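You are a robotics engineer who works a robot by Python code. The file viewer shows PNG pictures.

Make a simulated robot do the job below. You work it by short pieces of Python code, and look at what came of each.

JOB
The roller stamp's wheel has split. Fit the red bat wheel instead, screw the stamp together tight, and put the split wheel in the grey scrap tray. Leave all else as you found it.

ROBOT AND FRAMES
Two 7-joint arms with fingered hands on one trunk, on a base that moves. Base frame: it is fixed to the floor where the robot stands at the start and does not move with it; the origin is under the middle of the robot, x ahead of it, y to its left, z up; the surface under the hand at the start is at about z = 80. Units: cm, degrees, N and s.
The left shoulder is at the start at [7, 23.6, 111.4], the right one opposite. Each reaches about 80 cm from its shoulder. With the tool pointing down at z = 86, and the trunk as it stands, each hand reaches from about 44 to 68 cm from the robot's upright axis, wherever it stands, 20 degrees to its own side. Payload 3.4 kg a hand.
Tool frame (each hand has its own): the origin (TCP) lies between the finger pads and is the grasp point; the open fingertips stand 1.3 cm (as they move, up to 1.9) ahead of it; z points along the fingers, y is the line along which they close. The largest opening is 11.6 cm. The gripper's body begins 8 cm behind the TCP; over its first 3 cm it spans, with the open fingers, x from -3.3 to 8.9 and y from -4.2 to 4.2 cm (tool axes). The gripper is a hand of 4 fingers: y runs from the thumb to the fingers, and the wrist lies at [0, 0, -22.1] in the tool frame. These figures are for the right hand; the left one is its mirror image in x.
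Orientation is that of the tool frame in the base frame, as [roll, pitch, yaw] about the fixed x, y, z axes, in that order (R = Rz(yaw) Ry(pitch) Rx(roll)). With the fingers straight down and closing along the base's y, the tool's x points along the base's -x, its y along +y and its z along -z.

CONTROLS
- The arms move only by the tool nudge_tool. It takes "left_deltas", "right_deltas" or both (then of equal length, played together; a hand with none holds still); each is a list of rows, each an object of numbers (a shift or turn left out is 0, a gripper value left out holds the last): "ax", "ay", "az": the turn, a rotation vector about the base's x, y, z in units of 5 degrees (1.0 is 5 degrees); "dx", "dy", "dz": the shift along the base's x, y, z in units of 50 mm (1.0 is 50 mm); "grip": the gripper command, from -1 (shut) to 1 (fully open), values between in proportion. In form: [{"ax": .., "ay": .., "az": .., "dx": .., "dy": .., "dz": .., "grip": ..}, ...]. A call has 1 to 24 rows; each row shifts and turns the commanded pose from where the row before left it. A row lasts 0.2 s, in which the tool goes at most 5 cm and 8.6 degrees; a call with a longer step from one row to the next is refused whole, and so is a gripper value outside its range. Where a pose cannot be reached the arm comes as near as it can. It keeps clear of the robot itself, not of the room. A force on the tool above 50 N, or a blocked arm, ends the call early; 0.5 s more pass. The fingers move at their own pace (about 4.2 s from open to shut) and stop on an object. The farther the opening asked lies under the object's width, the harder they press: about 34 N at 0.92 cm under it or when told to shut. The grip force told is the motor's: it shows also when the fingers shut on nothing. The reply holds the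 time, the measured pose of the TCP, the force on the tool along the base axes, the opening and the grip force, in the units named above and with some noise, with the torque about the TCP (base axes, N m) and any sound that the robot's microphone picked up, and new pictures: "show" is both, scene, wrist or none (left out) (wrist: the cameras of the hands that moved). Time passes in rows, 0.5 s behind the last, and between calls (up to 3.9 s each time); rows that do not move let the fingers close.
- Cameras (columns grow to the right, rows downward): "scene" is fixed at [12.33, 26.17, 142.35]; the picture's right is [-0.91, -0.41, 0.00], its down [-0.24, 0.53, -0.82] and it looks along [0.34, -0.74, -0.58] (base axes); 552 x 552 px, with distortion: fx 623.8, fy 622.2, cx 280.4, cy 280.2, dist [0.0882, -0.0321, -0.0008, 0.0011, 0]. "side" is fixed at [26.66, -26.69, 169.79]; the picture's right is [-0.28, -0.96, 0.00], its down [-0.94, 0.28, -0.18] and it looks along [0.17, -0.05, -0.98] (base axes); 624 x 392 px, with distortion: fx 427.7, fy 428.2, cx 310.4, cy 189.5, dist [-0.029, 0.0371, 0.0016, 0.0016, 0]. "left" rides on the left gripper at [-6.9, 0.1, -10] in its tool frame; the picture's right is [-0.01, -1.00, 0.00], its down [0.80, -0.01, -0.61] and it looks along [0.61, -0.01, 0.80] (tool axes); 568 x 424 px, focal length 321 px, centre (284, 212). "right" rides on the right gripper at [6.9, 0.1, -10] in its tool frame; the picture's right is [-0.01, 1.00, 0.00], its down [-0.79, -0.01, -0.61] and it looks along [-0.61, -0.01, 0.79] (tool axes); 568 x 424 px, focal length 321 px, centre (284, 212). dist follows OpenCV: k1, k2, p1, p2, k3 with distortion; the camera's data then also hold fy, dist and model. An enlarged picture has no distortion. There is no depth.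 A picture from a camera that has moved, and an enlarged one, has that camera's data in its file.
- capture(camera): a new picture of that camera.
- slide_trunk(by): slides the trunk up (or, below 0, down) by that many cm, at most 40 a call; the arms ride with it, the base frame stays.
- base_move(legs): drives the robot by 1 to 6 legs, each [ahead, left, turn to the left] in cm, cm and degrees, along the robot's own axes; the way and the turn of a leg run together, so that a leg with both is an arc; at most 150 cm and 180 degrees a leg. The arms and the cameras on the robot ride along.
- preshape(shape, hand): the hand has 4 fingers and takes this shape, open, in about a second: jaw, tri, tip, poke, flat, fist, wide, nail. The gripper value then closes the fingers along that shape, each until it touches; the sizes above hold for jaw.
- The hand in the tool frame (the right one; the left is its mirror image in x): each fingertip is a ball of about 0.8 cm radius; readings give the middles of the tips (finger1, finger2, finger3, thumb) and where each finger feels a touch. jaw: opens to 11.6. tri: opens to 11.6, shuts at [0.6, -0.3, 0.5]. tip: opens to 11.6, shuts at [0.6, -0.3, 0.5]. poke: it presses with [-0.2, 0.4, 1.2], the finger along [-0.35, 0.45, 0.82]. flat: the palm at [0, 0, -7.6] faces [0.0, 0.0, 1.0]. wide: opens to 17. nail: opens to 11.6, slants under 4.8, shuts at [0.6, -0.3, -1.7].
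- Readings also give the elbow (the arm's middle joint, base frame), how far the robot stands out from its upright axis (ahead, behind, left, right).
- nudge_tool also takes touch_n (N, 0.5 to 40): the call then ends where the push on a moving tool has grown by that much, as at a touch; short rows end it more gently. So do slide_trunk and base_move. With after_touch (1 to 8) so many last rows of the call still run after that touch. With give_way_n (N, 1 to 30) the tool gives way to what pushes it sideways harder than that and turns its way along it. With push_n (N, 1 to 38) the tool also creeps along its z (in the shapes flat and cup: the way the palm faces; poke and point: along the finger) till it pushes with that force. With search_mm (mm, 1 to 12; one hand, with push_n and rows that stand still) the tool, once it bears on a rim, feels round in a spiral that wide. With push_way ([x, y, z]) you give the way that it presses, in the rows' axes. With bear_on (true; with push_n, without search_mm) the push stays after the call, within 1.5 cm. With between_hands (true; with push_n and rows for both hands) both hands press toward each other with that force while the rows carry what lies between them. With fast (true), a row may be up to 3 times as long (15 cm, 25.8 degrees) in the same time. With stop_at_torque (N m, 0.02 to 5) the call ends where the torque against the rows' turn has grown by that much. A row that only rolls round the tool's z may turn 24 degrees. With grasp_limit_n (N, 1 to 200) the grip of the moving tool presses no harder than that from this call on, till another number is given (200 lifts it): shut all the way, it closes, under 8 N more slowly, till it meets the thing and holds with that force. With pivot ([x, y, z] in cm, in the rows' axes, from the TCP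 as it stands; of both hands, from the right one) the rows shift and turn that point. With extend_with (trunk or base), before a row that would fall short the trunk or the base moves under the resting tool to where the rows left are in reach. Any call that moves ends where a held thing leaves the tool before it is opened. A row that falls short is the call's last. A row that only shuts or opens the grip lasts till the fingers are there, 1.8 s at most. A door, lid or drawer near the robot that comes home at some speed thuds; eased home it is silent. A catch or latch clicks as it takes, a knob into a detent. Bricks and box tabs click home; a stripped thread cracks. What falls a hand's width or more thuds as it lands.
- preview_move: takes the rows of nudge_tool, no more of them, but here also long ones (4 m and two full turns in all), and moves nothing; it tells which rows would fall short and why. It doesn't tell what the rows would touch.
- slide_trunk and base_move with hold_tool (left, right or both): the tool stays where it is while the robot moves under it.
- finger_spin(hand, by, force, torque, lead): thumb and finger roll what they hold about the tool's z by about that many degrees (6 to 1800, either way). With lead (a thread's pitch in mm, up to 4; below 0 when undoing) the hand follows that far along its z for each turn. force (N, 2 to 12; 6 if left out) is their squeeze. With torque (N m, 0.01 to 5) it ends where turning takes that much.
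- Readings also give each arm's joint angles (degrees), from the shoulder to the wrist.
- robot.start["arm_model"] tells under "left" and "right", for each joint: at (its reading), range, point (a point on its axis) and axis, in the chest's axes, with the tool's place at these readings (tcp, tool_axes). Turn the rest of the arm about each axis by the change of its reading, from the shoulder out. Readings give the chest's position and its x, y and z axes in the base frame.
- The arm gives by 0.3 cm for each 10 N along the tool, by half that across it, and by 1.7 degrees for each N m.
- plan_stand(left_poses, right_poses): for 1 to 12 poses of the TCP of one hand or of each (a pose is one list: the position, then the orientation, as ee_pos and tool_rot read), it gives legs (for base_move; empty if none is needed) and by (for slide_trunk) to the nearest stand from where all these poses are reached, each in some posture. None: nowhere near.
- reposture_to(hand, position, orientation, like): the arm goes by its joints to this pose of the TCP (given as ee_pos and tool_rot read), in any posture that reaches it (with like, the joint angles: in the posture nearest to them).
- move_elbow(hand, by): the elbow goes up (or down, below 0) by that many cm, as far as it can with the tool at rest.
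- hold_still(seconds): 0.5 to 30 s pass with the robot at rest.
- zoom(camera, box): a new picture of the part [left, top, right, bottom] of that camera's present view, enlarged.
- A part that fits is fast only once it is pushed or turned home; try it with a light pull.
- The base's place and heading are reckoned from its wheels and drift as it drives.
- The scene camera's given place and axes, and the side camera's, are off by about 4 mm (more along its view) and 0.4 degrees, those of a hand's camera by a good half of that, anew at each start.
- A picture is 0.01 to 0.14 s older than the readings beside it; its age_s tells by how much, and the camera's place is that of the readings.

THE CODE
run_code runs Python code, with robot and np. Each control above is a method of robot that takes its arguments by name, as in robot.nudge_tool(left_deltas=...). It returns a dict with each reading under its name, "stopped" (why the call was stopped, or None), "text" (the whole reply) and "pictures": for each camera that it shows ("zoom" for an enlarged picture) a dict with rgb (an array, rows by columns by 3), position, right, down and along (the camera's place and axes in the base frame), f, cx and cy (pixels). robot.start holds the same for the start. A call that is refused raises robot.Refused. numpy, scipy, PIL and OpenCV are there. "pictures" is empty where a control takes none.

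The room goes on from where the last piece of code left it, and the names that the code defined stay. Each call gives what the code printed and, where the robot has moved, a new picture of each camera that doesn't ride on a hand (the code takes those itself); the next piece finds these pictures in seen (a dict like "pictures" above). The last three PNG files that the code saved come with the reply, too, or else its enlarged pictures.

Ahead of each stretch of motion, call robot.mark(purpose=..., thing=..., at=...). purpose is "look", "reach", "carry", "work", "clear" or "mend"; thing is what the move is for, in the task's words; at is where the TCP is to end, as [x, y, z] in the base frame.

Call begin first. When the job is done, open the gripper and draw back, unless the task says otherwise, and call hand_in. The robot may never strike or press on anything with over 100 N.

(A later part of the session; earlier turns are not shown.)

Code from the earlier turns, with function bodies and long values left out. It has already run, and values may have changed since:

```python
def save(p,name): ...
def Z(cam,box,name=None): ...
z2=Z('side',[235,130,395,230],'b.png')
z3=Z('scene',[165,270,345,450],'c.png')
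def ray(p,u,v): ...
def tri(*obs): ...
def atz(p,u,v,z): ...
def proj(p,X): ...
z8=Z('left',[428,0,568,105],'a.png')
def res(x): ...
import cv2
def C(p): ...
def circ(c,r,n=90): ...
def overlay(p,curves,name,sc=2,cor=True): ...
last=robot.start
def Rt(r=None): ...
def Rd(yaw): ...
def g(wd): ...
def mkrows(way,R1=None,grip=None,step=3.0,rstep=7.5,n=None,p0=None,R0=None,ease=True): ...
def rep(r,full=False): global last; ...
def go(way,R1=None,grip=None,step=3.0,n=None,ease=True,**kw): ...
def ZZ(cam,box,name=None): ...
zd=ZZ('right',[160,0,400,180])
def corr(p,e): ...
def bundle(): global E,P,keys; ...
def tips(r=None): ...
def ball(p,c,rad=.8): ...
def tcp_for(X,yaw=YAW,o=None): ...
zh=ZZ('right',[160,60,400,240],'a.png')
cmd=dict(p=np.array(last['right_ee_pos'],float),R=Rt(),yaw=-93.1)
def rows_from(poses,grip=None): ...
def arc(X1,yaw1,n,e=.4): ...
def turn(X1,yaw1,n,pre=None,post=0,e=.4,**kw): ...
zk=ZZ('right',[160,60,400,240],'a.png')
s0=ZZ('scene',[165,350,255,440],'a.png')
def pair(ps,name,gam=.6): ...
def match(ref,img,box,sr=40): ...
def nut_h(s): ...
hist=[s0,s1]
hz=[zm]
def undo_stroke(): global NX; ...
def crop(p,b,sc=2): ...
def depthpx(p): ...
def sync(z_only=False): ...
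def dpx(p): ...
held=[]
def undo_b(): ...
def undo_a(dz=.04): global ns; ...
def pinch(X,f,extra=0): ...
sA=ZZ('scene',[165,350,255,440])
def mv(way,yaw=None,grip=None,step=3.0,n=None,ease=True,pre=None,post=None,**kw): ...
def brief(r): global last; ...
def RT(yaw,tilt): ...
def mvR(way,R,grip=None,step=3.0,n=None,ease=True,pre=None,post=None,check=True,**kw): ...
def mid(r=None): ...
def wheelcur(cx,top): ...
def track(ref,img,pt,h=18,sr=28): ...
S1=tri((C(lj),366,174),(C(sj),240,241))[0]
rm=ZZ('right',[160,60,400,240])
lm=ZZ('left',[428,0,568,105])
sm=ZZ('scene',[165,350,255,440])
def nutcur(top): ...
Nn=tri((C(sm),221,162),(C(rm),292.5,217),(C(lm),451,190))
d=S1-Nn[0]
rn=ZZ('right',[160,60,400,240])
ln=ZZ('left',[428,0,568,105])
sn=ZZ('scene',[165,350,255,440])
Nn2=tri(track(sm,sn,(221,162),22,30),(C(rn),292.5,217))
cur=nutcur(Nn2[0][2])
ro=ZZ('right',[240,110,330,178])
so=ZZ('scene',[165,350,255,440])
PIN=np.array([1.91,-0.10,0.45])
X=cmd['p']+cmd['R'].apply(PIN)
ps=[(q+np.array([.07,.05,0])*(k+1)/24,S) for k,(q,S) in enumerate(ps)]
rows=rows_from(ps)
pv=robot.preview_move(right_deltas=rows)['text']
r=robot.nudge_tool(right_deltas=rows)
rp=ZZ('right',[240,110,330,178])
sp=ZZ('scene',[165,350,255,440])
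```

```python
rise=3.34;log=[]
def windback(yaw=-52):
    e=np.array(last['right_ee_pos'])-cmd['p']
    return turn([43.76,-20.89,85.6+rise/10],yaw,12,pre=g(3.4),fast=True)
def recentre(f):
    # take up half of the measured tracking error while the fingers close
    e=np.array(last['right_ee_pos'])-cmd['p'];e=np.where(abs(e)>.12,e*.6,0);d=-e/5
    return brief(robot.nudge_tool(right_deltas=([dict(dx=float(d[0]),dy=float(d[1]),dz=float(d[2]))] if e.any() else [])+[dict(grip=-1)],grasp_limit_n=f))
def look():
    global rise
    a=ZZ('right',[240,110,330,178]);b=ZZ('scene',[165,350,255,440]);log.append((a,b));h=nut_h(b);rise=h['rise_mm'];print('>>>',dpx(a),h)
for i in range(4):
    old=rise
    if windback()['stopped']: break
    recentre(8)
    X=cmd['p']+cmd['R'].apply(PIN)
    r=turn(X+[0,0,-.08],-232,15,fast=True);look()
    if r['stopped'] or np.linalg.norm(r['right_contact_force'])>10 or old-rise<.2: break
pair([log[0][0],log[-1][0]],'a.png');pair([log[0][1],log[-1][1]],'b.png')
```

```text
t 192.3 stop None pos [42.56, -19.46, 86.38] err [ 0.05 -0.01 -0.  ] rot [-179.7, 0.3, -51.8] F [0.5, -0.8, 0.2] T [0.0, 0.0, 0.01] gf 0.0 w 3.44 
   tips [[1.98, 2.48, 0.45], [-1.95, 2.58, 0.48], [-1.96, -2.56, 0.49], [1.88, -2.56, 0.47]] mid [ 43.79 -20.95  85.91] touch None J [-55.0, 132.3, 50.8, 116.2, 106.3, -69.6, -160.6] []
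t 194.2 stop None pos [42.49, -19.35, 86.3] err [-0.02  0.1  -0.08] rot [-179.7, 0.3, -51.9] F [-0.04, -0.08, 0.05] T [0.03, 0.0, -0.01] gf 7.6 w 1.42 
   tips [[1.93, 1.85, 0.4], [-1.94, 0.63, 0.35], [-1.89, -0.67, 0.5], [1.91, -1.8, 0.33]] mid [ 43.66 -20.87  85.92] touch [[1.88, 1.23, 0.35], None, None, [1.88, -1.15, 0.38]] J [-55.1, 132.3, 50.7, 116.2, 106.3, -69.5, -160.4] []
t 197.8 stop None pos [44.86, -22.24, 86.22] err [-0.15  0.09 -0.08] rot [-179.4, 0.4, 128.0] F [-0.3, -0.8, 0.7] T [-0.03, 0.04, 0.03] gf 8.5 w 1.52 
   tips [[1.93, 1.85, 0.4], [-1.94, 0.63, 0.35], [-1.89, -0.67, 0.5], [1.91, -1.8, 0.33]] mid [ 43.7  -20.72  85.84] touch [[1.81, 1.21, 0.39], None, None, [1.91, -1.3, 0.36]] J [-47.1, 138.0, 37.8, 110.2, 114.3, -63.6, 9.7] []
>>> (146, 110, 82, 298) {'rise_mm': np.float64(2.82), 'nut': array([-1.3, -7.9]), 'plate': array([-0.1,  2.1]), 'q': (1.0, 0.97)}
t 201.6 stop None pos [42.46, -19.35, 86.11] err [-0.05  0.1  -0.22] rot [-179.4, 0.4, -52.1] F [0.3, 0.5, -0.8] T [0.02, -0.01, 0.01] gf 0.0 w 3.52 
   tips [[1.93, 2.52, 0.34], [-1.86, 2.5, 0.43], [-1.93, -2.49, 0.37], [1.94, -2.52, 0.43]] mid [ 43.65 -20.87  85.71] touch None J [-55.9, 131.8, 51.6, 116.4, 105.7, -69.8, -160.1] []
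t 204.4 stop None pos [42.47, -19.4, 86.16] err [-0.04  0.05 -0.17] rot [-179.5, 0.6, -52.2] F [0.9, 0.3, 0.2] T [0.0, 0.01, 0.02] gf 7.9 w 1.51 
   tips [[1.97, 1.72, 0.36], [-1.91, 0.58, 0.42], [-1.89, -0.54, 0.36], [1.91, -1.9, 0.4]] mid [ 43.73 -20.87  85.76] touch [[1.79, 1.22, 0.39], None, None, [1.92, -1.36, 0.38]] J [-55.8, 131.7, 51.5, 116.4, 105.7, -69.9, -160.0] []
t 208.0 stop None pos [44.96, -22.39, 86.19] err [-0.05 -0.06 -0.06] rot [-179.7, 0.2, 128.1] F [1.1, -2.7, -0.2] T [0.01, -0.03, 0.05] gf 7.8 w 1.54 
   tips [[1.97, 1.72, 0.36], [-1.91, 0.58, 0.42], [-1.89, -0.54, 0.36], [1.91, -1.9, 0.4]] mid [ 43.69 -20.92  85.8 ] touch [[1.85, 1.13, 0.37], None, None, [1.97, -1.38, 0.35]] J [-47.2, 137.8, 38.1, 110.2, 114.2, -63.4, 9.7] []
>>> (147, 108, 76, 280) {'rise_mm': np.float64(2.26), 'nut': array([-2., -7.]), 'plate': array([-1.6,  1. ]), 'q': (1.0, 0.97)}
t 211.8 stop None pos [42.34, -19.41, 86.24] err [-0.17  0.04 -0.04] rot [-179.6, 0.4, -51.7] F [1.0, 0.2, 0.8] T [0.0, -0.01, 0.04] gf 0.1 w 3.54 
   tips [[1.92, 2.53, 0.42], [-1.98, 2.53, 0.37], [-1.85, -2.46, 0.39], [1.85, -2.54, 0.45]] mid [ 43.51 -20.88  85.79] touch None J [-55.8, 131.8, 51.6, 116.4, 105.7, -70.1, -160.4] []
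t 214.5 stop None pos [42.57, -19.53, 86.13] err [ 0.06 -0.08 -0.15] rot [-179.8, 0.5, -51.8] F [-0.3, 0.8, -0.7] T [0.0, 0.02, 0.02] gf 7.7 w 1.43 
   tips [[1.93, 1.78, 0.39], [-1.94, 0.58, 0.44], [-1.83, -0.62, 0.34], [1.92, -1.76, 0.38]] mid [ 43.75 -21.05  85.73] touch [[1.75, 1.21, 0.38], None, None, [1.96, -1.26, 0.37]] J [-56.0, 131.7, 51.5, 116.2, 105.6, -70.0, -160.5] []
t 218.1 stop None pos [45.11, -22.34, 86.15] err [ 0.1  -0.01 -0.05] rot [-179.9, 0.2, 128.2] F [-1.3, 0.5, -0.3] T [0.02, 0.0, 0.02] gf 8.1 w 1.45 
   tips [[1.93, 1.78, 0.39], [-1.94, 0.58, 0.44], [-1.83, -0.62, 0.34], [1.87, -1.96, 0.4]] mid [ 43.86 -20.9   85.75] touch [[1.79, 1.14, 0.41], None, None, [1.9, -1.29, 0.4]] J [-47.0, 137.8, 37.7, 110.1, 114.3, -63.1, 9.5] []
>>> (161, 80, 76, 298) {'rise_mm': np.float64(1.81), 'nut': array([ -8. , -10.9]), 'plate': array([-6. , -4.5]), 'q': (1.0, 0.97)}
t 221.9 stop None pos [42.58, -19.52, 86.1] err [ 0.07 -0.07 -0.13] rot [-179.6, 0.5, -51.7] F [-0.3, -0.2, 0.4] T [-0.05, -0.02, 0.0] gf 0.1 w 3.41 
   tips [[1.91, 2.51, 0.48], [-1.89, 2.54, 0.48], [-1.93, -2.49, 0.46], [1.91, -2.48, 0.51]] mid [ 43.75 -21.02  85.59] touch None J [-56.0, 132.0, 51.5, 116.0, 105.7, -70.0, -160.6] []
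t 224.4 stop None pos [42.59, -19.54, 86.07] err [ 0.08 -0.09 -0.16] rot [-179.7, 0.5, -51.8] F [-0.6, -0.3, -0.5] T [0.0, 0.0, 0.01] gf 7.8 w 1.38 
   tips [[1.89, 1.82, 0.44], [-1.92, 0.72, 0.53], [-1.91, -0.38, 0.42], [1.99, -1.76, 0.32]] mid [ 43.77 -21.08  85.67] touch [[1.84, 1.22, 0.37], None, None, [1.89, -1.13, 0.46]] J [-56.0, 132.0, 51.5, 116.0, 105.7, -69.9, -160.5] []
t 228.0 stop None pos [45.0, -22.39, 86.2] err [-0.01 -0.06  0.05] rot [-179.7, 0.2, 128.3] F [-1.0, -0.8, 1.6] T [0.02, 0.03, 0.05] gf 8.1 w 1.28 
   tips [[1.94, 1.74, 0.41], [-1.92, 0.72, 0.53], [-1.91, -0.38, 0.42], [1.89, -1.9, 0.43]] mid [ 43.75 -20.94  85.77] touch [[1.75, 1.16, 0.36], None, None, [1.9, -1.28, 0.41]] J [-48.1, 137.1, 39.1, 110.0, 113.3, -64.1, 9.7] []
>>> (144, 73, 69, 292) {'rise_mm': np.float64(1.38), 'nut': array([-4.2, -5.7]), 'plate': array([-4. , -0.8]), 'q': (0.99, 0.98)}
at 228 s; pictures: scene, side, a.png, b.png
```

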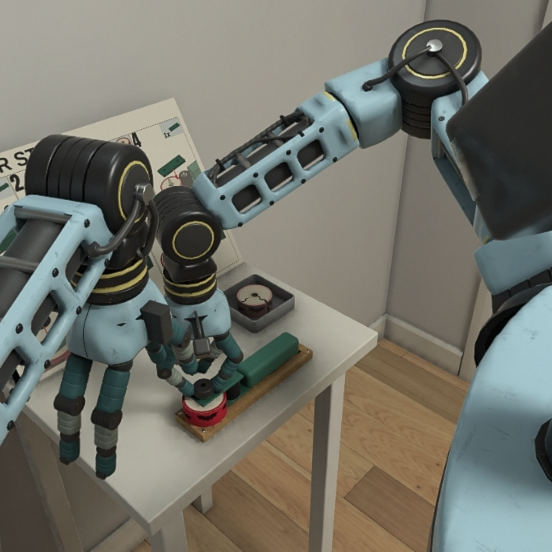

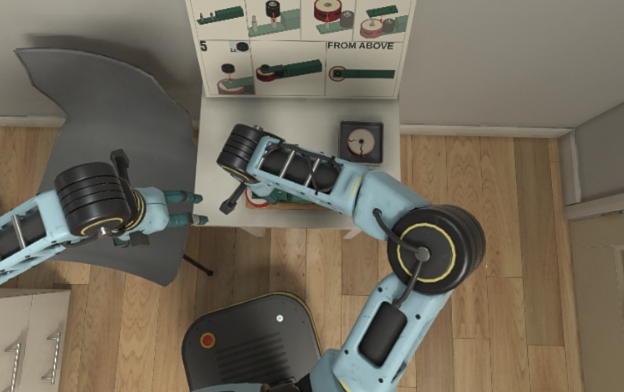

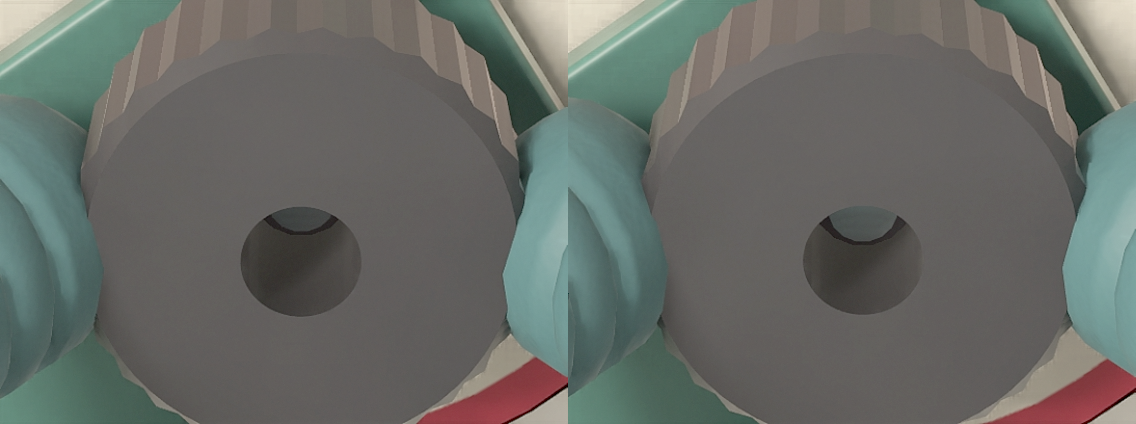

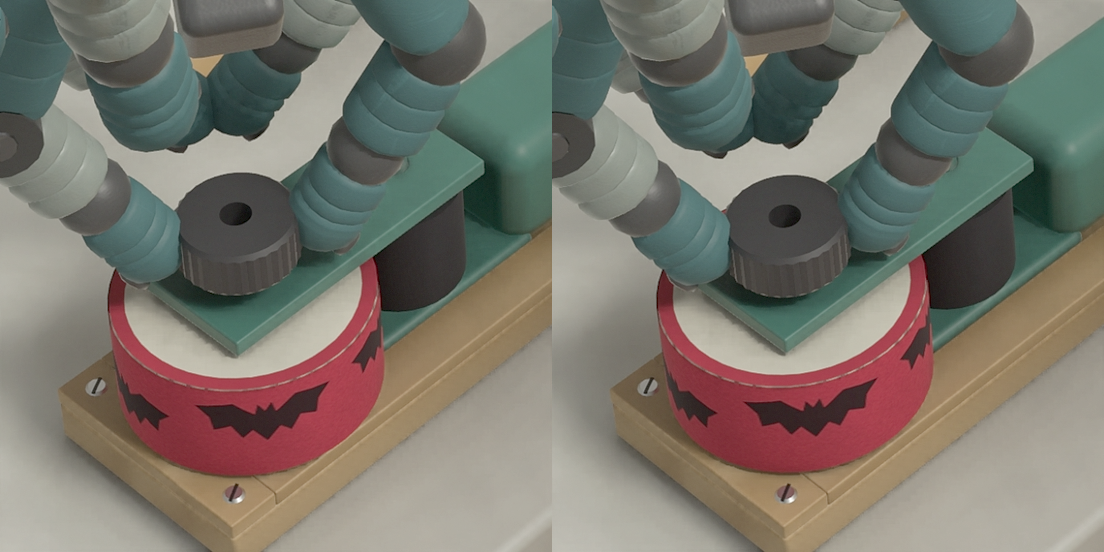

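```python
for i in range(2):
    old=rise
    if windback()['stopped']: break
    brief(robot.nudge_tool(right_deltas=[dict(grip=-1)],grasp_limit_n=8))
    X=cmd['p']+cmd['R'].apply(PIN)
    r=turn(X+[0,0,-.09],-232,15,fast=True,post=(2 if i else 0));look()
    if r['stopped'] or np.linalg.norm(r['right_contact_force'])>10 or old-rise<.2: break
pair([log[-2][0],log[-1][0]],'a.png');pair([s0,log[-1][1]],'b.png')
```

```text
t 231.8 stop None pos [42.56, -19.42, 86.07] err [ 0.05  0.03 -0.12] rot [-179.7, 0.5, -51.7] F [0.9, 0.5, -0.3] T [0.02, 0.02, -0.02] gf 0.1 w 3.42 
   tips [[1.97, 2.48, 0.44], [-1.9, 2.46, 0.58], [-1.9, -2.51, 0.45], [1.84, -2.47, 0.46]] mid [ 43.74 -20.91  85.6 ] touch None J [-56.8, 131.6, 52.3, 115.9, 105.3, -70.4, -160.6] []
t 233.9 stop None pos [42.58, -19.43, 86.08] err [ 0.07  0.02 -0.11] rot [-179.7, 0.4, -51.8] F [-0.09, 0.01, 0.16] T [0.03, -0.03, -0.03] gf 8.2 w 1.5 
   tips [[1.91, 1.67, 0.45], [-1.9, 0.56, 0.34], [-1.93, -0.64, 0.35], [1.87, -1.94, 0.39]] mid [ 43.85 -20.83  85.65] touch [[1.8, 1.15, 0.48], None, None, [1.96, -1.33, 0.35]] J [-56.8, 131.6, 52.3, 115.9, 105.3, -70.4, -160.5] []
t 237.4 stop None pos [45.09, -22.24, 85.98] err [ 0.08  0.09 -0.12] rot [-179.5, 0.4, 128.2] F [-2.0, -0.5, 2.6] T [0.03, 0.06, 0.03] gf 8.1 w 1.44 
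   tips [[1.93, 1.72, 0.46], [-1.9, 0.56, 0.34], [-1.93, -0.64, 0.35], [1.87, -1.94, 0.39]] mid [ 43.83 -20.82  85.54] touch [[1.8, 1.27, 0.5], None, None, [1.89, -1.24, 0.46]] J [-47.4, 138.4, 37.6, 109.8, 114.3, -63.1, 9.5] []
>>> (153, 71, 67, 292) {'rise_mm': np.float64(0.91), 'nut': array([-5. , -4.4]), 'plate': array([-4.3, -1.1]), 'q': (0.99, 0.98)}
t 241.3 stop None pos [42.56, -19.57, 85.93] err [ 0.05 -0.12 -0.21] rot [-179.7, 0.5, -51.7] F [-0.6, 0.3, 0.8] T [-0.01, 0.0, -0.03] gf 0.0 w 3.41 
   tips [[1.92, 2.62, 0.48], [-1.93, 2.48, 0.43], [-1.92, -2.51, 0.41], [1.95, -2.52, 0.48]] mid [ 43.72 -21.11  85.43] touch None J [-56.2, 131.9, 51.3, 115.9, 105.6, -69.6, -160.8] []
t 243.4 stop None pos [42.57, -19.58, 85.92] err [ 0.06 -0.13 -0.22] rot [-179.7, 0.7, -51.9] F [0.02, 0.22, 0.0] T [0.01, 0.05, 0.02] gf 7.8 w 1.41 
   tips [[1.86, 1.82, 0.39], [-1.9, 0.51, 0.45], [-1.87, -0.64, 0.36], [1.93, -1.85, 0.42]] mid [ 43.75 -21.06  85.49] touch [[1.79, 1.2, 0.37], None, None, [1.93, -1.3, 0.46]] J [-56.2, 131.9, 51.3, 115.9, 105.7, -69.6, -160.7] []
t 247.0 stop None pos [44.96, -22.35, 85.8] err [-0.05 -0.02 -0.25] rot [-179.8, 0.3, 128.5] F [-1.45, 0.16, 1.47] T [-0.01, 0.03, 0.05] gf 8.1 w 1.43 
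   tips [[1.85, 1.65, 0.35], [-1.9, 0.51, 0.45], [-1.87, -0.64, 0.36], [1.86, -1.93, 0.35]] mid [ 43.7  -20.99  85.44] touch [[1.81, 1.24, 0.45], None, None, [1.88, -1.32, 0.48]] J [-48.7, 137.0, 39.2, 110.1, 112.8, -63.8, 10.0] []
>>> (163, 67, 64, 298) {'rise_mm': np.float64(0.68), 'nut': array([-4.5, -2.4]), 'plate': array([-4.1, -0. ]), 'q': (0.99, 0.98)}
at 247 s; pictures: scene, side, a.png, b.png
```

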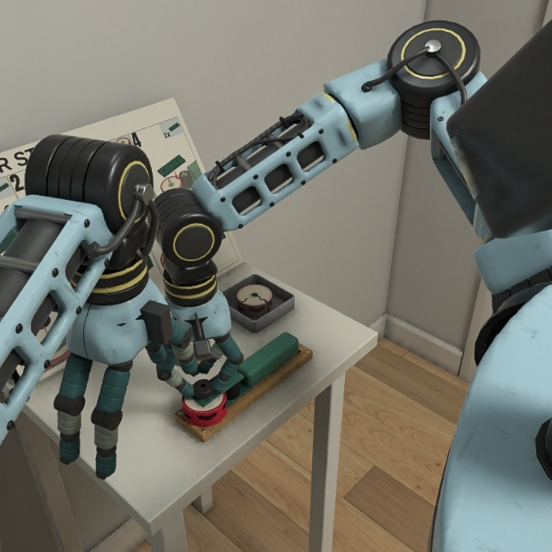

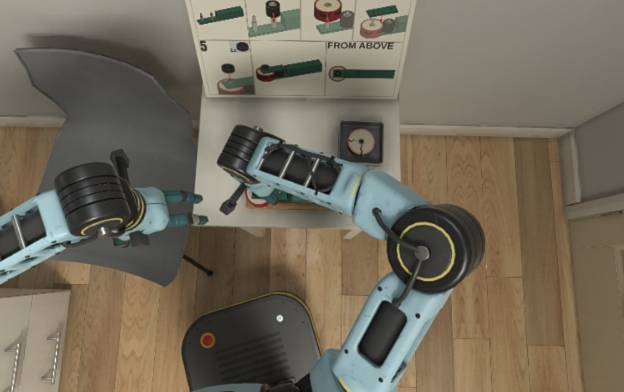

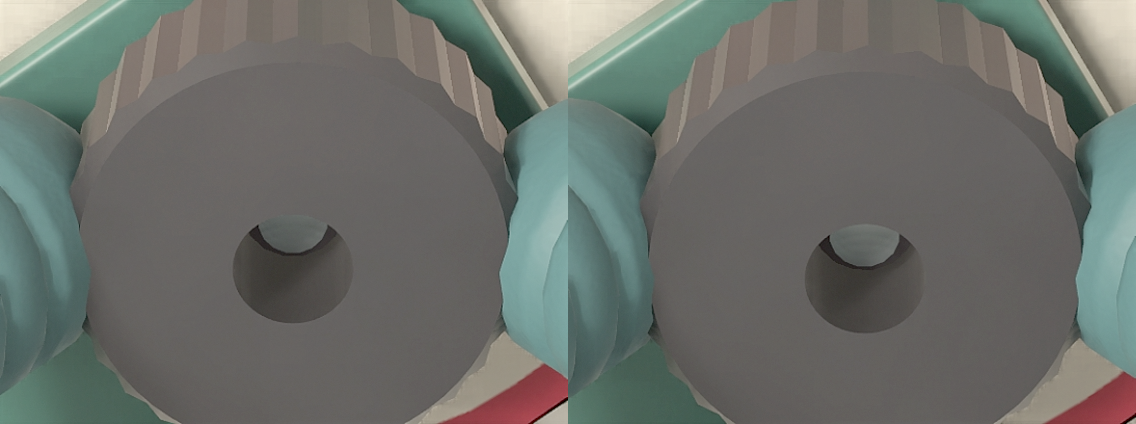

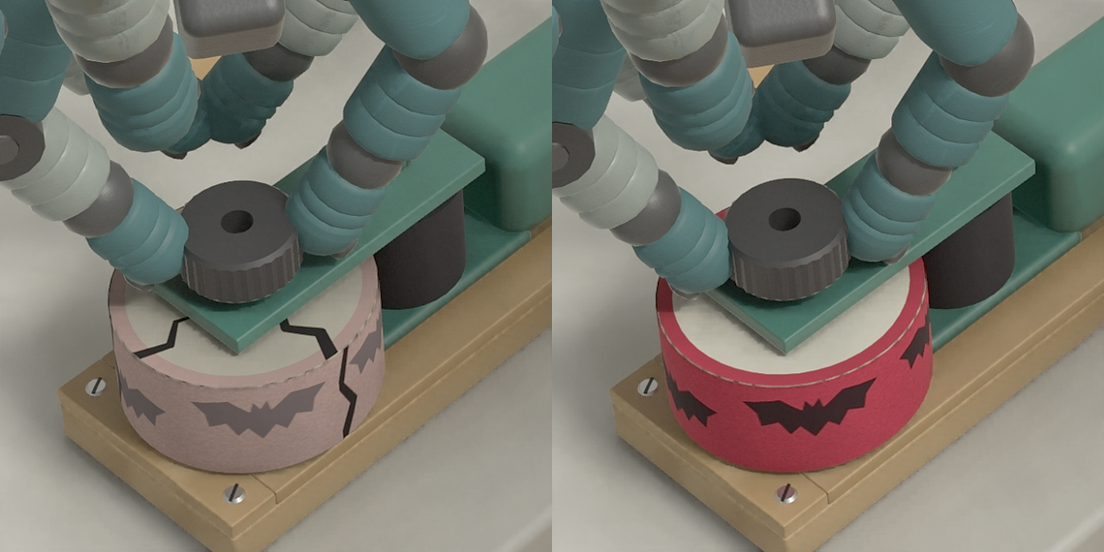

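```python
def Tn(r=None):
    r=r or last;a=Rt(r).apply(PIN);F=np.array(r.get('right_mean force',r['right_contact_force']))
    return round(float(r['right_wrist_torque'][2]-np.cross(a/100,F)[2]),3)
turn([43.76,-20.86,85.78],-52,12,pre=g(3.4),fast=True)
brief(robot.nudge_tool(right_deltas=[dict(grip=-1)],grasp_limit_n=16))
k0=ZZ('right',[240,110,330,178])
X=cmd['p']+cmd['R'].apply(PIN)
r=turn(X+[0,0,-.08],-232,22,e=0,post=2,stop_at_torque=.25);look();print('Tnut',Tn())
pair([k0,log[-1][0]],'a.png');pair([s0,log[-1][1]],'b.png')
```

```text
t 250.8 stop None pos [42.54, -19.43, 86.15] err [ 0.03 -0.01 -0.08] rot [-179.6, 0.5, -51.7] F [0.1, 0.4, 0.5] T [0.0, 0.04, -0.01] gf 0.0 w 3.56 
   tips [[1.83, 2.48, 0.44], [-1.89, 2.44, 0.5], [-1.94, -2.48, 0.52], [1.87, -2.46, 0.4]] mid [ 43.68 -20.88  85.71] touch None J [-56.8, 131.4, 52.2, 116.2, 105.0, -70.2, -160.6] []
t 253.2 stop None pos [42.55, -19.44, 86.11] err [ 0.04 -0.02 -0.12] rot [-179.6, 0.5, -51.8] F [0.35, 0.09, 0.03] T [-0.01, -0.01, 0.04] gf 15.9 w 1.49 
   tips [[1.91, 1.75, 0.41], [-1.94, 0.52, 0.32], [-1.91, -0.45, 0.4], [1.94, -1.82, 0.38]] mid [ 43.77 -20.93  85.7 ] touch [[1.77, 1.21, 0.39], None, None, [1.88, -1.29, 0.46]] J [-56.9, 131.4, 52.2, 116.1, 105.0, -70.2, -160.5] []
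t 258.2 stop None pos [45.13, -22.27, 86.0] err [ 0.12  0.03 -0.15] rot [-179.6, 0.2, 128.0] F [-1.27, -2.02, -0.28] T [-0.02, 0.05, 0.09] gf 15.6 w 1.43 
   tips [[1.91, 1.75, 0.41], [-1.94, 0.52, 0.32], [-1.91, -0.45, 0.4], [1.78, -1.93, 0.41]] mid [ 43.92 -20.87  85.58] touch [[1.83, 1.13, 0.44], None, None, [1.87, -1.42, 0.42]] J [-47.2, 138.4, 37.6, 109.7, 114.7, -63.1, 9.5] []
>>> (152, 63, 60, 292) {'rise_mm': np.float64(-0.05), 'nut': array([-7.1, -3.5]), 'plate': array([-6.1, -3.7]), 'q': (0.99, 0.97)}
Tnut 0.046
at 258 s; pictures: scene, side, a.png, b.png
```

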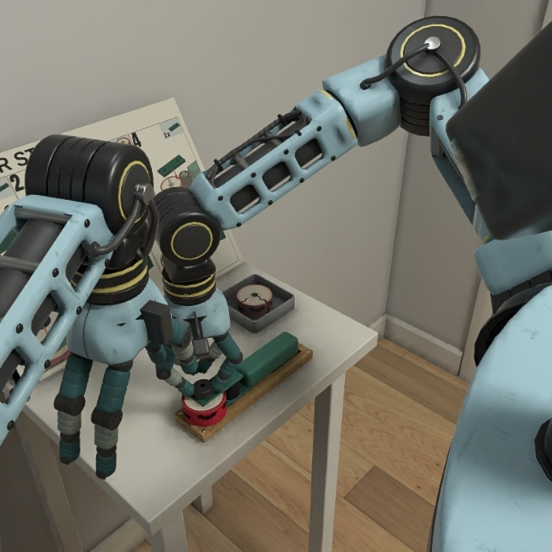

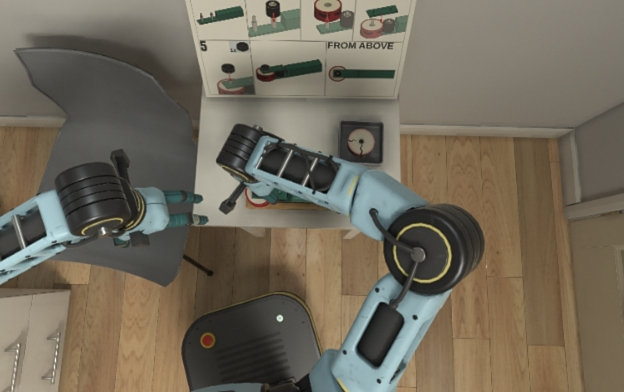

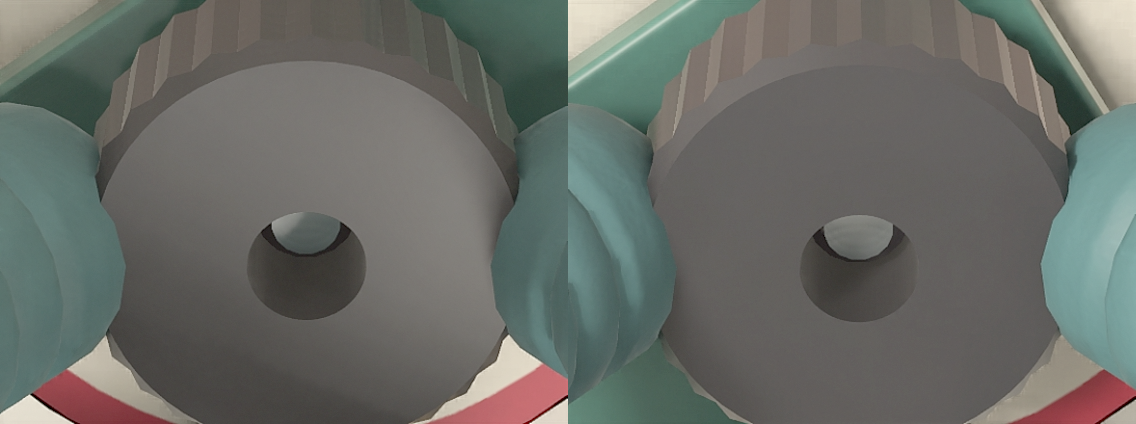

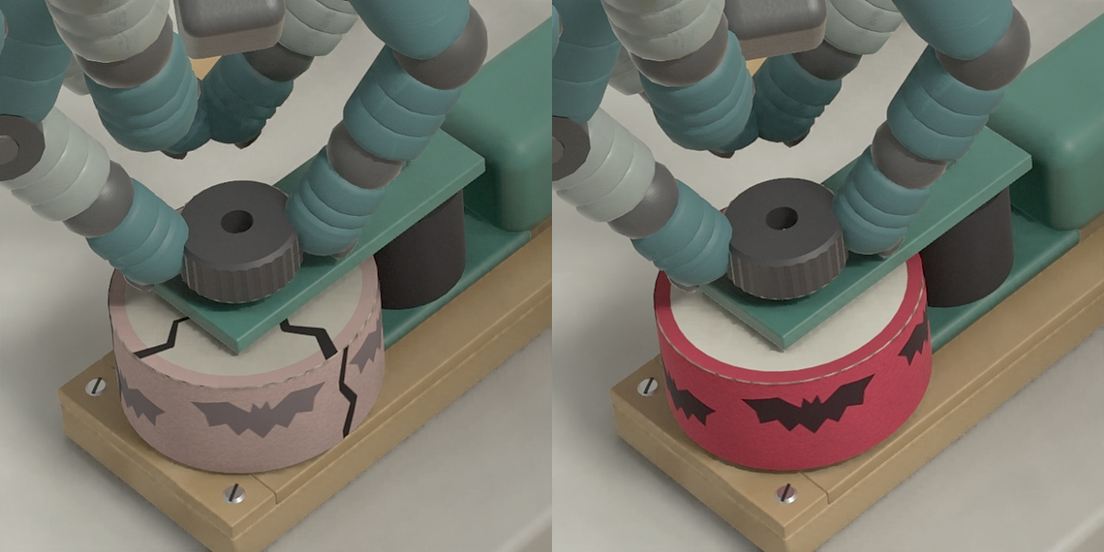

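```python
turn([43.73,-20.89,85.70],-70,11,pre=g(3.4),fast=True)
brief(robot.nudge_tool(right_deltas=[dict(grip=-1)],grasp_limit_n=20))
k0=ZZ('right',[240,110,330,178])
X=cmd['p']+cmd['R'].apply(PIN)
r=turn(X+[0,0,-.1],-214,24,e=0,stop_at_torque=.25);look();print('Tnut',Tn())
pair([k0,log[-1][0]],'a.png');pair([s0,log[-1][1]],'b.png')
```

```text
t 261.8 stop None pos [43.2, -19.16, 86.03] err [ 0.22 -0.03 -0.12] rot [-179.7, 0.3, -69.6] F [-0.6, -0.6, 0.8] T [-0.03, -0.05, 0.0] gf 0.1 w 3.49 
   tips [[1.99, 2.53, 0.5], [-1.92, 2.55, 0.51], [-1.91, -2.5, 0.46], [1.79, -2.47, 0.51]] mid [ 43.83 -20.94  85.51] touch None J [-55.4, 133.7, 50.3, 114.8, 106.6, -68.7, -143.3] []
t 263.9 stop None pos [43.15, -19.18, 86.04] err [ 0.17 -0.05 -0.11] rot [-179.6, 0.3, -69.7] F [0.01, -0.07, 0.09] T [0.03, 0.05, -0.04] gf 20.4 w 1.63 
   tips [[1.91, 1.66, 0.37], [-1.9, 0.54, 0.34], [-1.89, -0.47, 0.37], [1.7, -1.81, 0.33]] mid [ 43.85 -20.84  85.68] touch [[1.85, 1.21, 0.42], None, None, [1.87, -1.29, 0.32]] J [-55.4, 133.6, 50.3, 114.9, 106.6, -68.8, -143.1] []
t 269.6 stop stopped in row 19 (right hand): the torque grew by the amount asked; the commanded pose is now the measured one pos [45.73, -20.76, 86.01] err [0. 0. 0.] rot [-180.0, 0.3, -178.0] F [-0.7, 1.1, -0.4] T [0.01, 0.0, 0.18] gf 19.7 w 1.59 
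   tips [[1.96, 1.57, 0.42], [-1.9, 0.54, 0.34], [-1.89, -0.47, 0.37], [1.7, -1.81, 0.33]] mid [ 43.91 -20.94  85.63] touch [[1.81, 1.27, 0.44], None, None, [1.86, -1.45, 0.28]] J [-48.7, 140.5, 39.4, 108.7, 115.0, -62.3, -43.0] ['stopped in row 19 (right hand): the torque grew by the amount asked; the commanded pose is now the measured one']
>>> (136, 61, 72, 280) {'rise_mm': np.float64(-0.02), 'nut': array([-2.3, -1. ]), 'plate': array([-3.4, -1.1]), 'q': (0.99, 0.95)}
Tnut 0.202
at 270 s; pictures: scene, side, a.png, b.png
```

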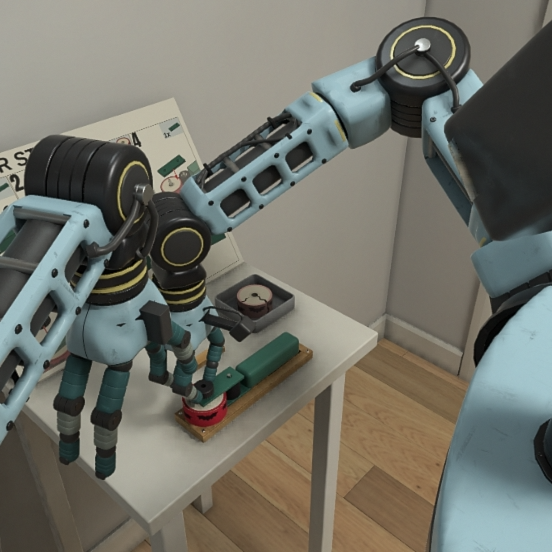

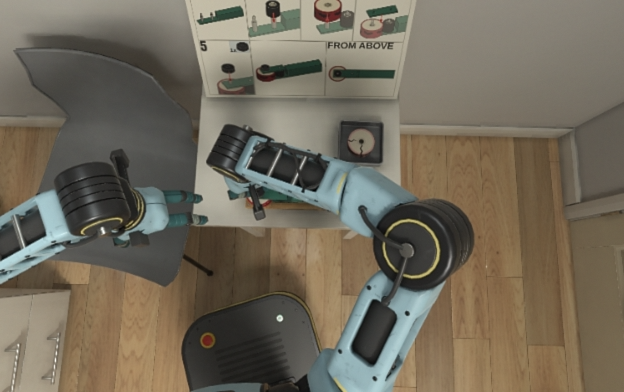

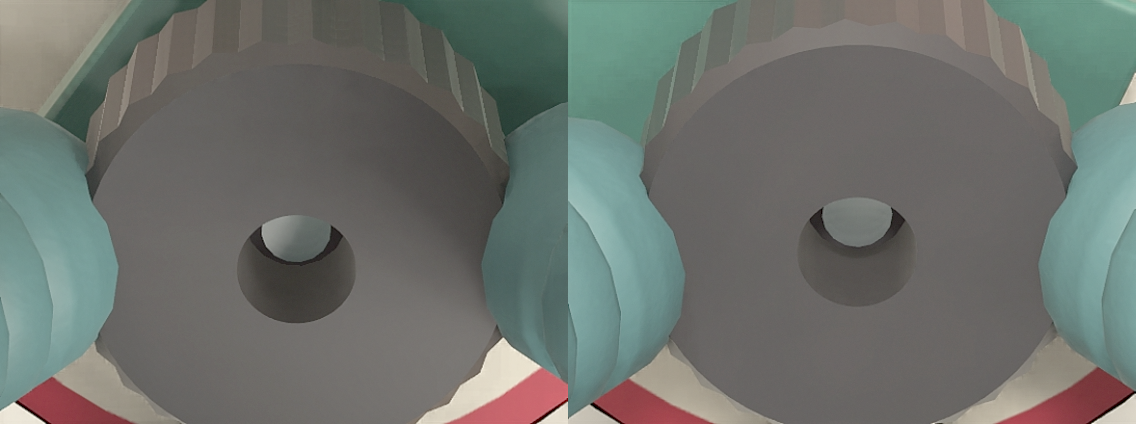

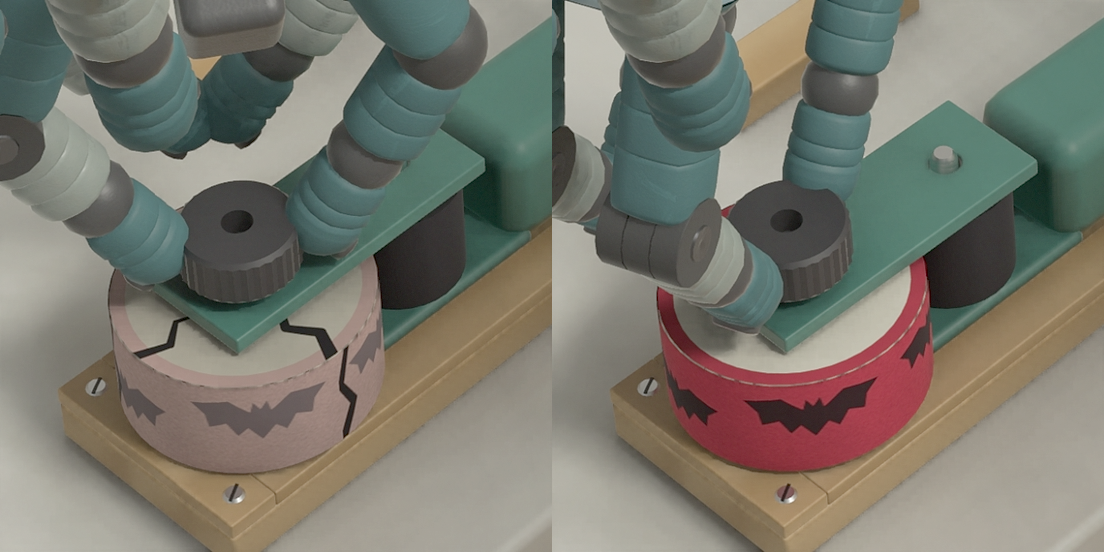

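```python
k1=log[-1][0]
X=cmd['p']+cmd['R'].apply(PIN)
piv=(X-cmd['p']).tolist()
r=brief(robot.nudge_tool(right_deltas=[dict(az=-.5)]*10,pivot=piv,stop_at_torque=.15));print('Tnut',Tn());look()
pair([k1,log[-1][0]],'a.png');pair([log[-2][1],log[-1][1]],'b.png')
```

```text
t 272.6 stop None pos [45.76, -21.65, 86.29] err [ 0.03 -0.89  0.28] rot [-179.8, 0.1, 157.0] F [4.1, -3.4, 7.0] T [-0.06, 0.14, 0.03] gf 19.6 w 1.37 
   tips [[1.86, 0.91, 0.23], [-1.9, 0.54, 0.34], [-1.91, -0.51, 0.3], [1.91, -1.41, 0.16]] mid [ 43.93 -21.14  86.09] touch [[2.13, 0.53, 0.23], None, None, [2.02, -1.05, 0.58]] J [-48.5, 139.2, 39.2, 108.3, 114.9, -63.4, -19.4] []
Tnut -0.004
>>> (157, 97, 74, 346) {'rise_mm': np.float64(-0.62), 'nut': array([37.3, 16.6]), 'plate': array([27.7, 14.4]), 'q': (0.86, 0.94)}
at 273 s; pictures: scene, side, a.png, b.png
```

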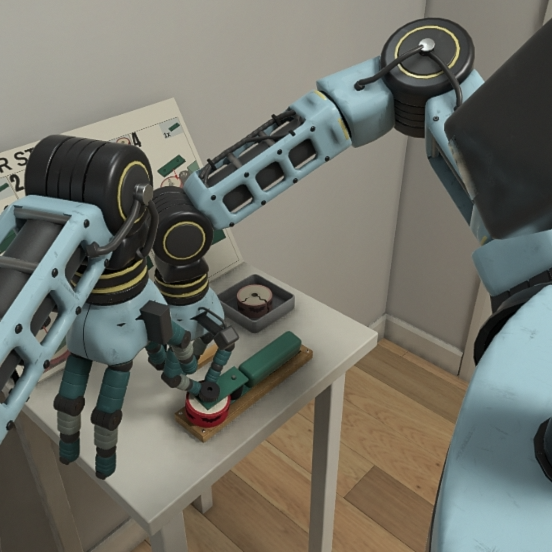

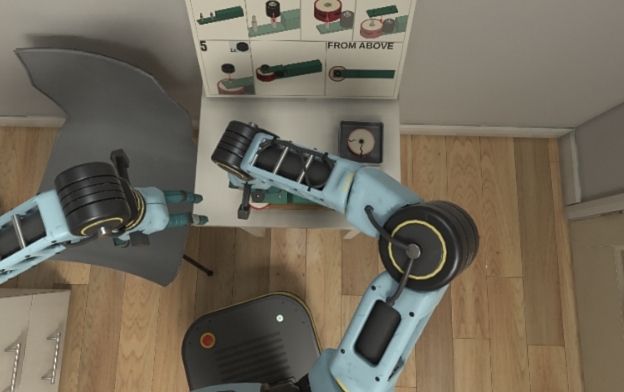

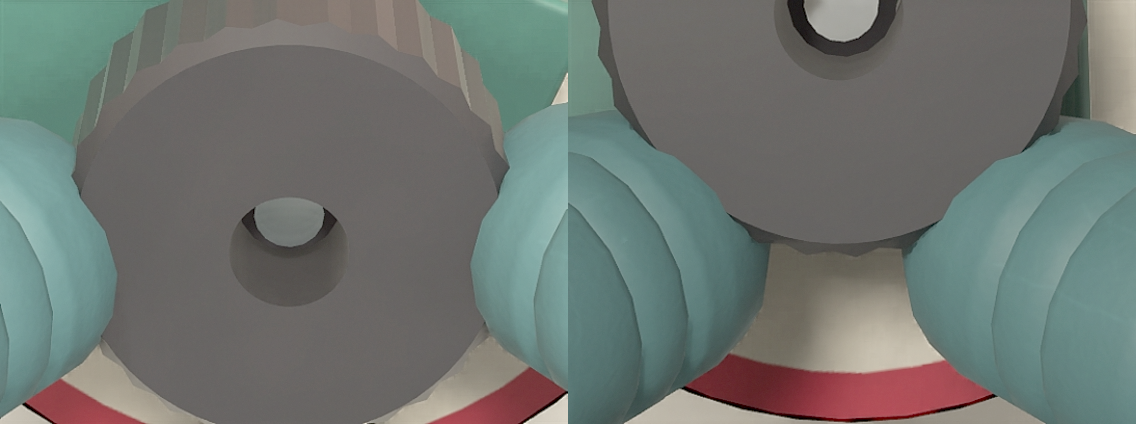

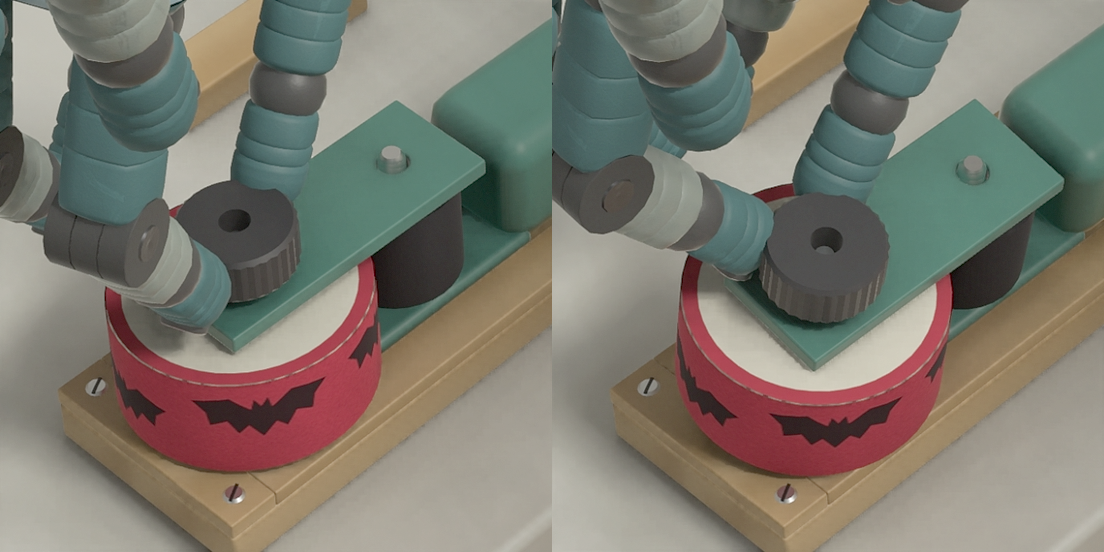

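```python
robot.mark(purpose='mend',thing="let the stamp settle back in its cradle",at=[45.8,-21.7,86.3])
cmd.update(p=np.array(last['right_ee_pos'],float),R=Rd(-203),yaw=-203)
brief(robot.nudge_tool(right_deltas=[dict(grip=g(1.4),dz=.02),dict(grip=g(1.8),dz=.02),dict(grip=g(2.2)),dict(grip=g(2.7)),dict(grip=g(3.3)),dict(grip=g(4.0))]))
look();lq=ZZ('left',[428,0,568,105])
pair([k1,log[-1][0]],'a.png');pair([s0,log[-1][1]],'b.png');pair([z8,lq],'c.png')
```

```text
t 274.6 stop None pos [45.79, -21.56, 86.25] err [ 0.03  0.09 -0.04] rot [-179.9, 0.1, 157.1] F [0.12, -0.16, 0.09] T [-0.03, -0.03, 0.03] gf 0.2 w 4.0 
   tips [[1.93, 2.72, 0.43], [-1.91, 2.81, 0.4], [-1.89, -2.86, 0.42], [1.8, -2.88, 0.41]] mid [ 44.04 -20.91  85.83] touch None J [-48.4, 139.1, 39.2, 108.5, 114.8, -63.3, -19.3] []
>>> (229, 80, 67, 268) {'rise_mm': np.float64(-0.06), 'nut': array([ 0. , -0.5]), 'plate': array([-0.1, -0.7]), 'q': (0.99, 0.98)}
at 275 s; pictures: scene, side, a.png, b.png, c.png
```

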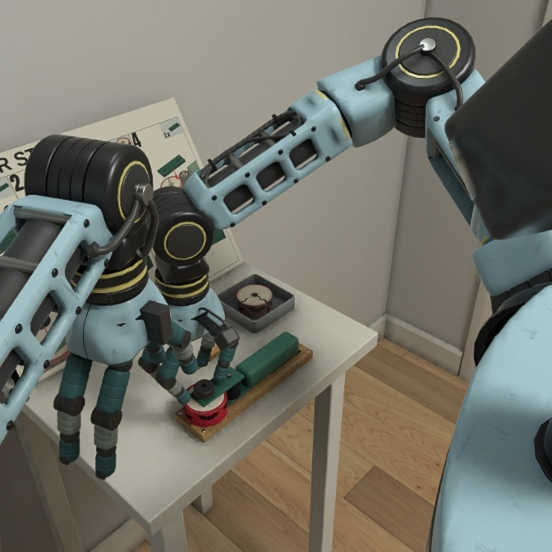

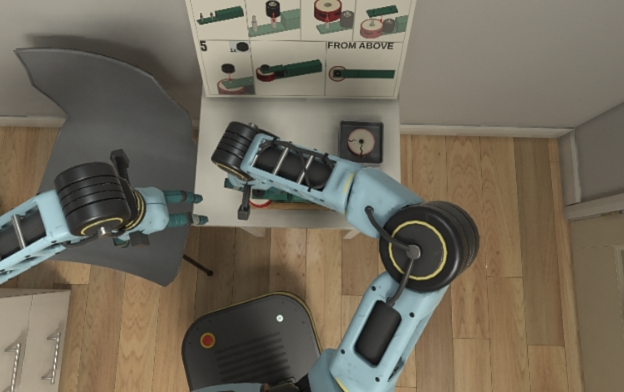

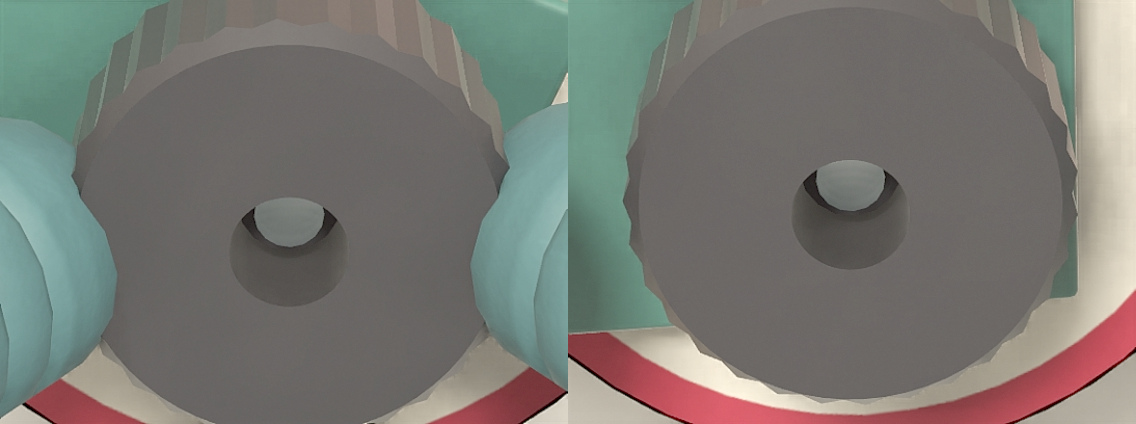

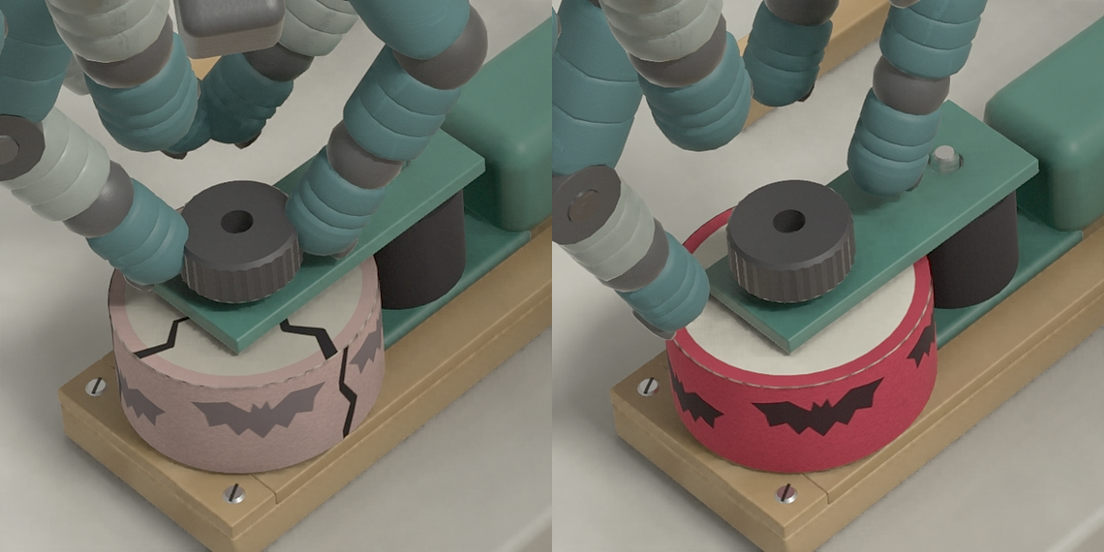

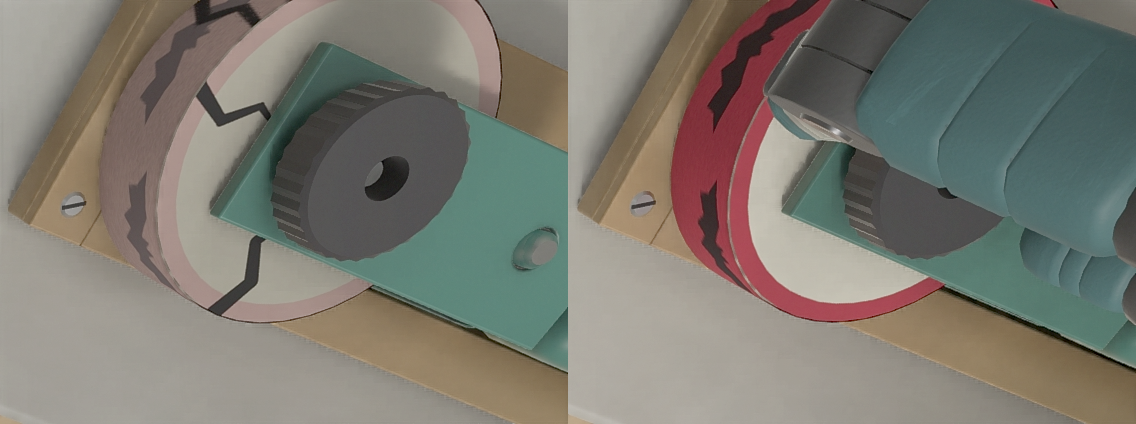

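```python
from scipy.ndimage import map_coordinates
def edge(p,col,y0,sign,w=6):
    im=cv2.GaussianBlur(p['rgb'].astype(np.float32).mean(2),(0,0),1)
    d=np.gradient(im[:,col-5:col+6].mean(1))*sign;i=y0-w+d[y0-w:y0+w+1].argmax()
    return i+.5*(d[i-1]-d[i+1])/(d[i-1]-2*d[i]+d[i+1])
def depth(p,col,yh,ya,ztop,w=6):
    q=C(p);a=edge(p,col,yh,1,w);b=edge(p,col,ya,-1,w)
    o,d=ray(q,col,a);E1=o+d*(ztop-o[2])/d[2];h=d[:2]/np.linalg.norm(d[:2])
    o,d=ray(q,col,b);t=((E1[:2]-o[:2])@h-.135)/(d[:2]@h)
    return round(10*(ztop-(o+d*t)[2]),2)
print('undo 1..5',[depth(p,c_,a_,b_,86.06+.05*i) for i,(p,c_,a_,b_) in enumerate(zip(hz,[275,286,286,278,285],[304,309,306,321,326],[239,240,234,244,244]))])
print('start',depth(zd,285,347,331,86.01,3),depth(zh,306,225,203,86.01,3),'after 15deg',depth(zk,294,235,211,86.01,3))
print('stroke8',depth(k0,296,323,262,86.02),'stop',depth(k1,289,306,247,86.01),'now',depth(log[-1][0],283,269,211,86.01))
def phase(p,cx,cy):
    q=C(p);c0=atz(q,cx,cy,86.01);im=p['rgb'].astype(float).mean(2)
    a0=np.arctan2(*(q['position']-c0)[1::-1]);t=a0+np.radians(np.linspace(-50,50,400))
    acc=0
    for z in (85.8,85.75,85.7):
        uv=proj(q,np.stack([c0[0]+1.25*np.cos(t),c0[1]+1.25*np.sin(t),0*t+z],1));acc=acc+map_coordinates(im,[uv[:,1],uv[:,0]],order=1,mode='nearest')
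    acc=acc-np.polyval(np.polyfit(t-a0,acc,3),t-a0)
    return {n:(round(abs((acc*np.exp(-1j*n*t)).mean()),1),round(np.degrees(np.angle((acc*np.exp(-1j*n*t)).mean()))/n,1)) for n in (24,26,28,30)}
pair([crop(log[i][1],(165,170,315,320),3) for i in(-3,-1)],'a.png',.5)
```

```text
undo 1..5 [np.float64(5.48), np.float64(5.86), np.float64(6.4), np.float64(6.86), np.float64(7.37)]
start 5.06 4.89 after 15deg 4.96
stroke8 4.87 stop 4.74 now 4.83
at 275 s; pictures: a.png
```

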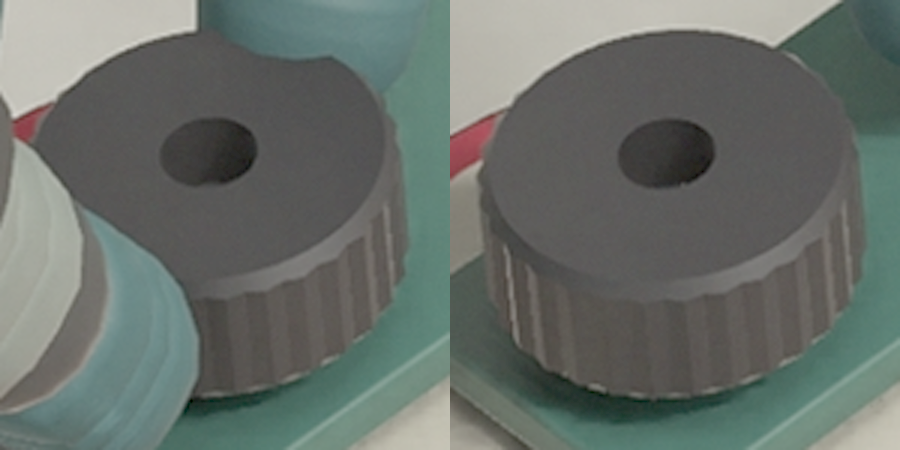

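```python
end=np.array([39.5,-40,103.0])
robot.mark(purpose='clear',thing="the roller stamp",at=end.tolist())
c0=cmd['p'];way=[c0+[0,-.1,4],c0+[-1.5,-5,10],end]
rows=mkrows(way,Rd(-180),p0=c0,R0=cmd['R'],step=2.6);rows[4]['grip']=1.0
pv=robot.preview_move(right_deltas=rows)['text'];print(pv);assert pv.startswith('every')
cmd.update(p=end,R=Rd(-180));brief(robot.nudge_tool(right_deltas=rows))
f1=ZZ('scene',[165,270,345,450]);f2=ZZ('left',[428,0,568,105]);f3=ZZ('side',[235,130,395,230])
pair([z3,f1],'a.png',.8);pair([z8,f2],'b.png');pair([z2,f3],'c.png',.8)
```

```text
every row is in reach
right fingertips at the last pose, as now bent (base frame): [[37.5, -37.2, 102.5], [41.3, -37.1, 102.5], [41.3, -42.7, 102.5], [37.6, -42.7, 102.5]]
t 278.0 stop None pos [39.49, -39.93, 102.99] err [-0.01  0.07 -0.01] rot [-179.8, 0.4, 179.7] F [-0.2, 0.1, 0.5] T [0.04, 0.04, -0.02] gf 0.0 w 11.57 
   tips [[1.95, 6.6, 0.46], [-1.92, 6.6, 0.54], [-1.96, -6.66, 0.39], [1.74, -6.65, 0.47]] mid [ 37.65 -39.95 102.51] touch None J [-15.1, 105.4, 36.6, 105.3, 110.1, -105.1, -64.9] []
at 278 s; pictures: scene, side, a.png, b.png, c.png
```

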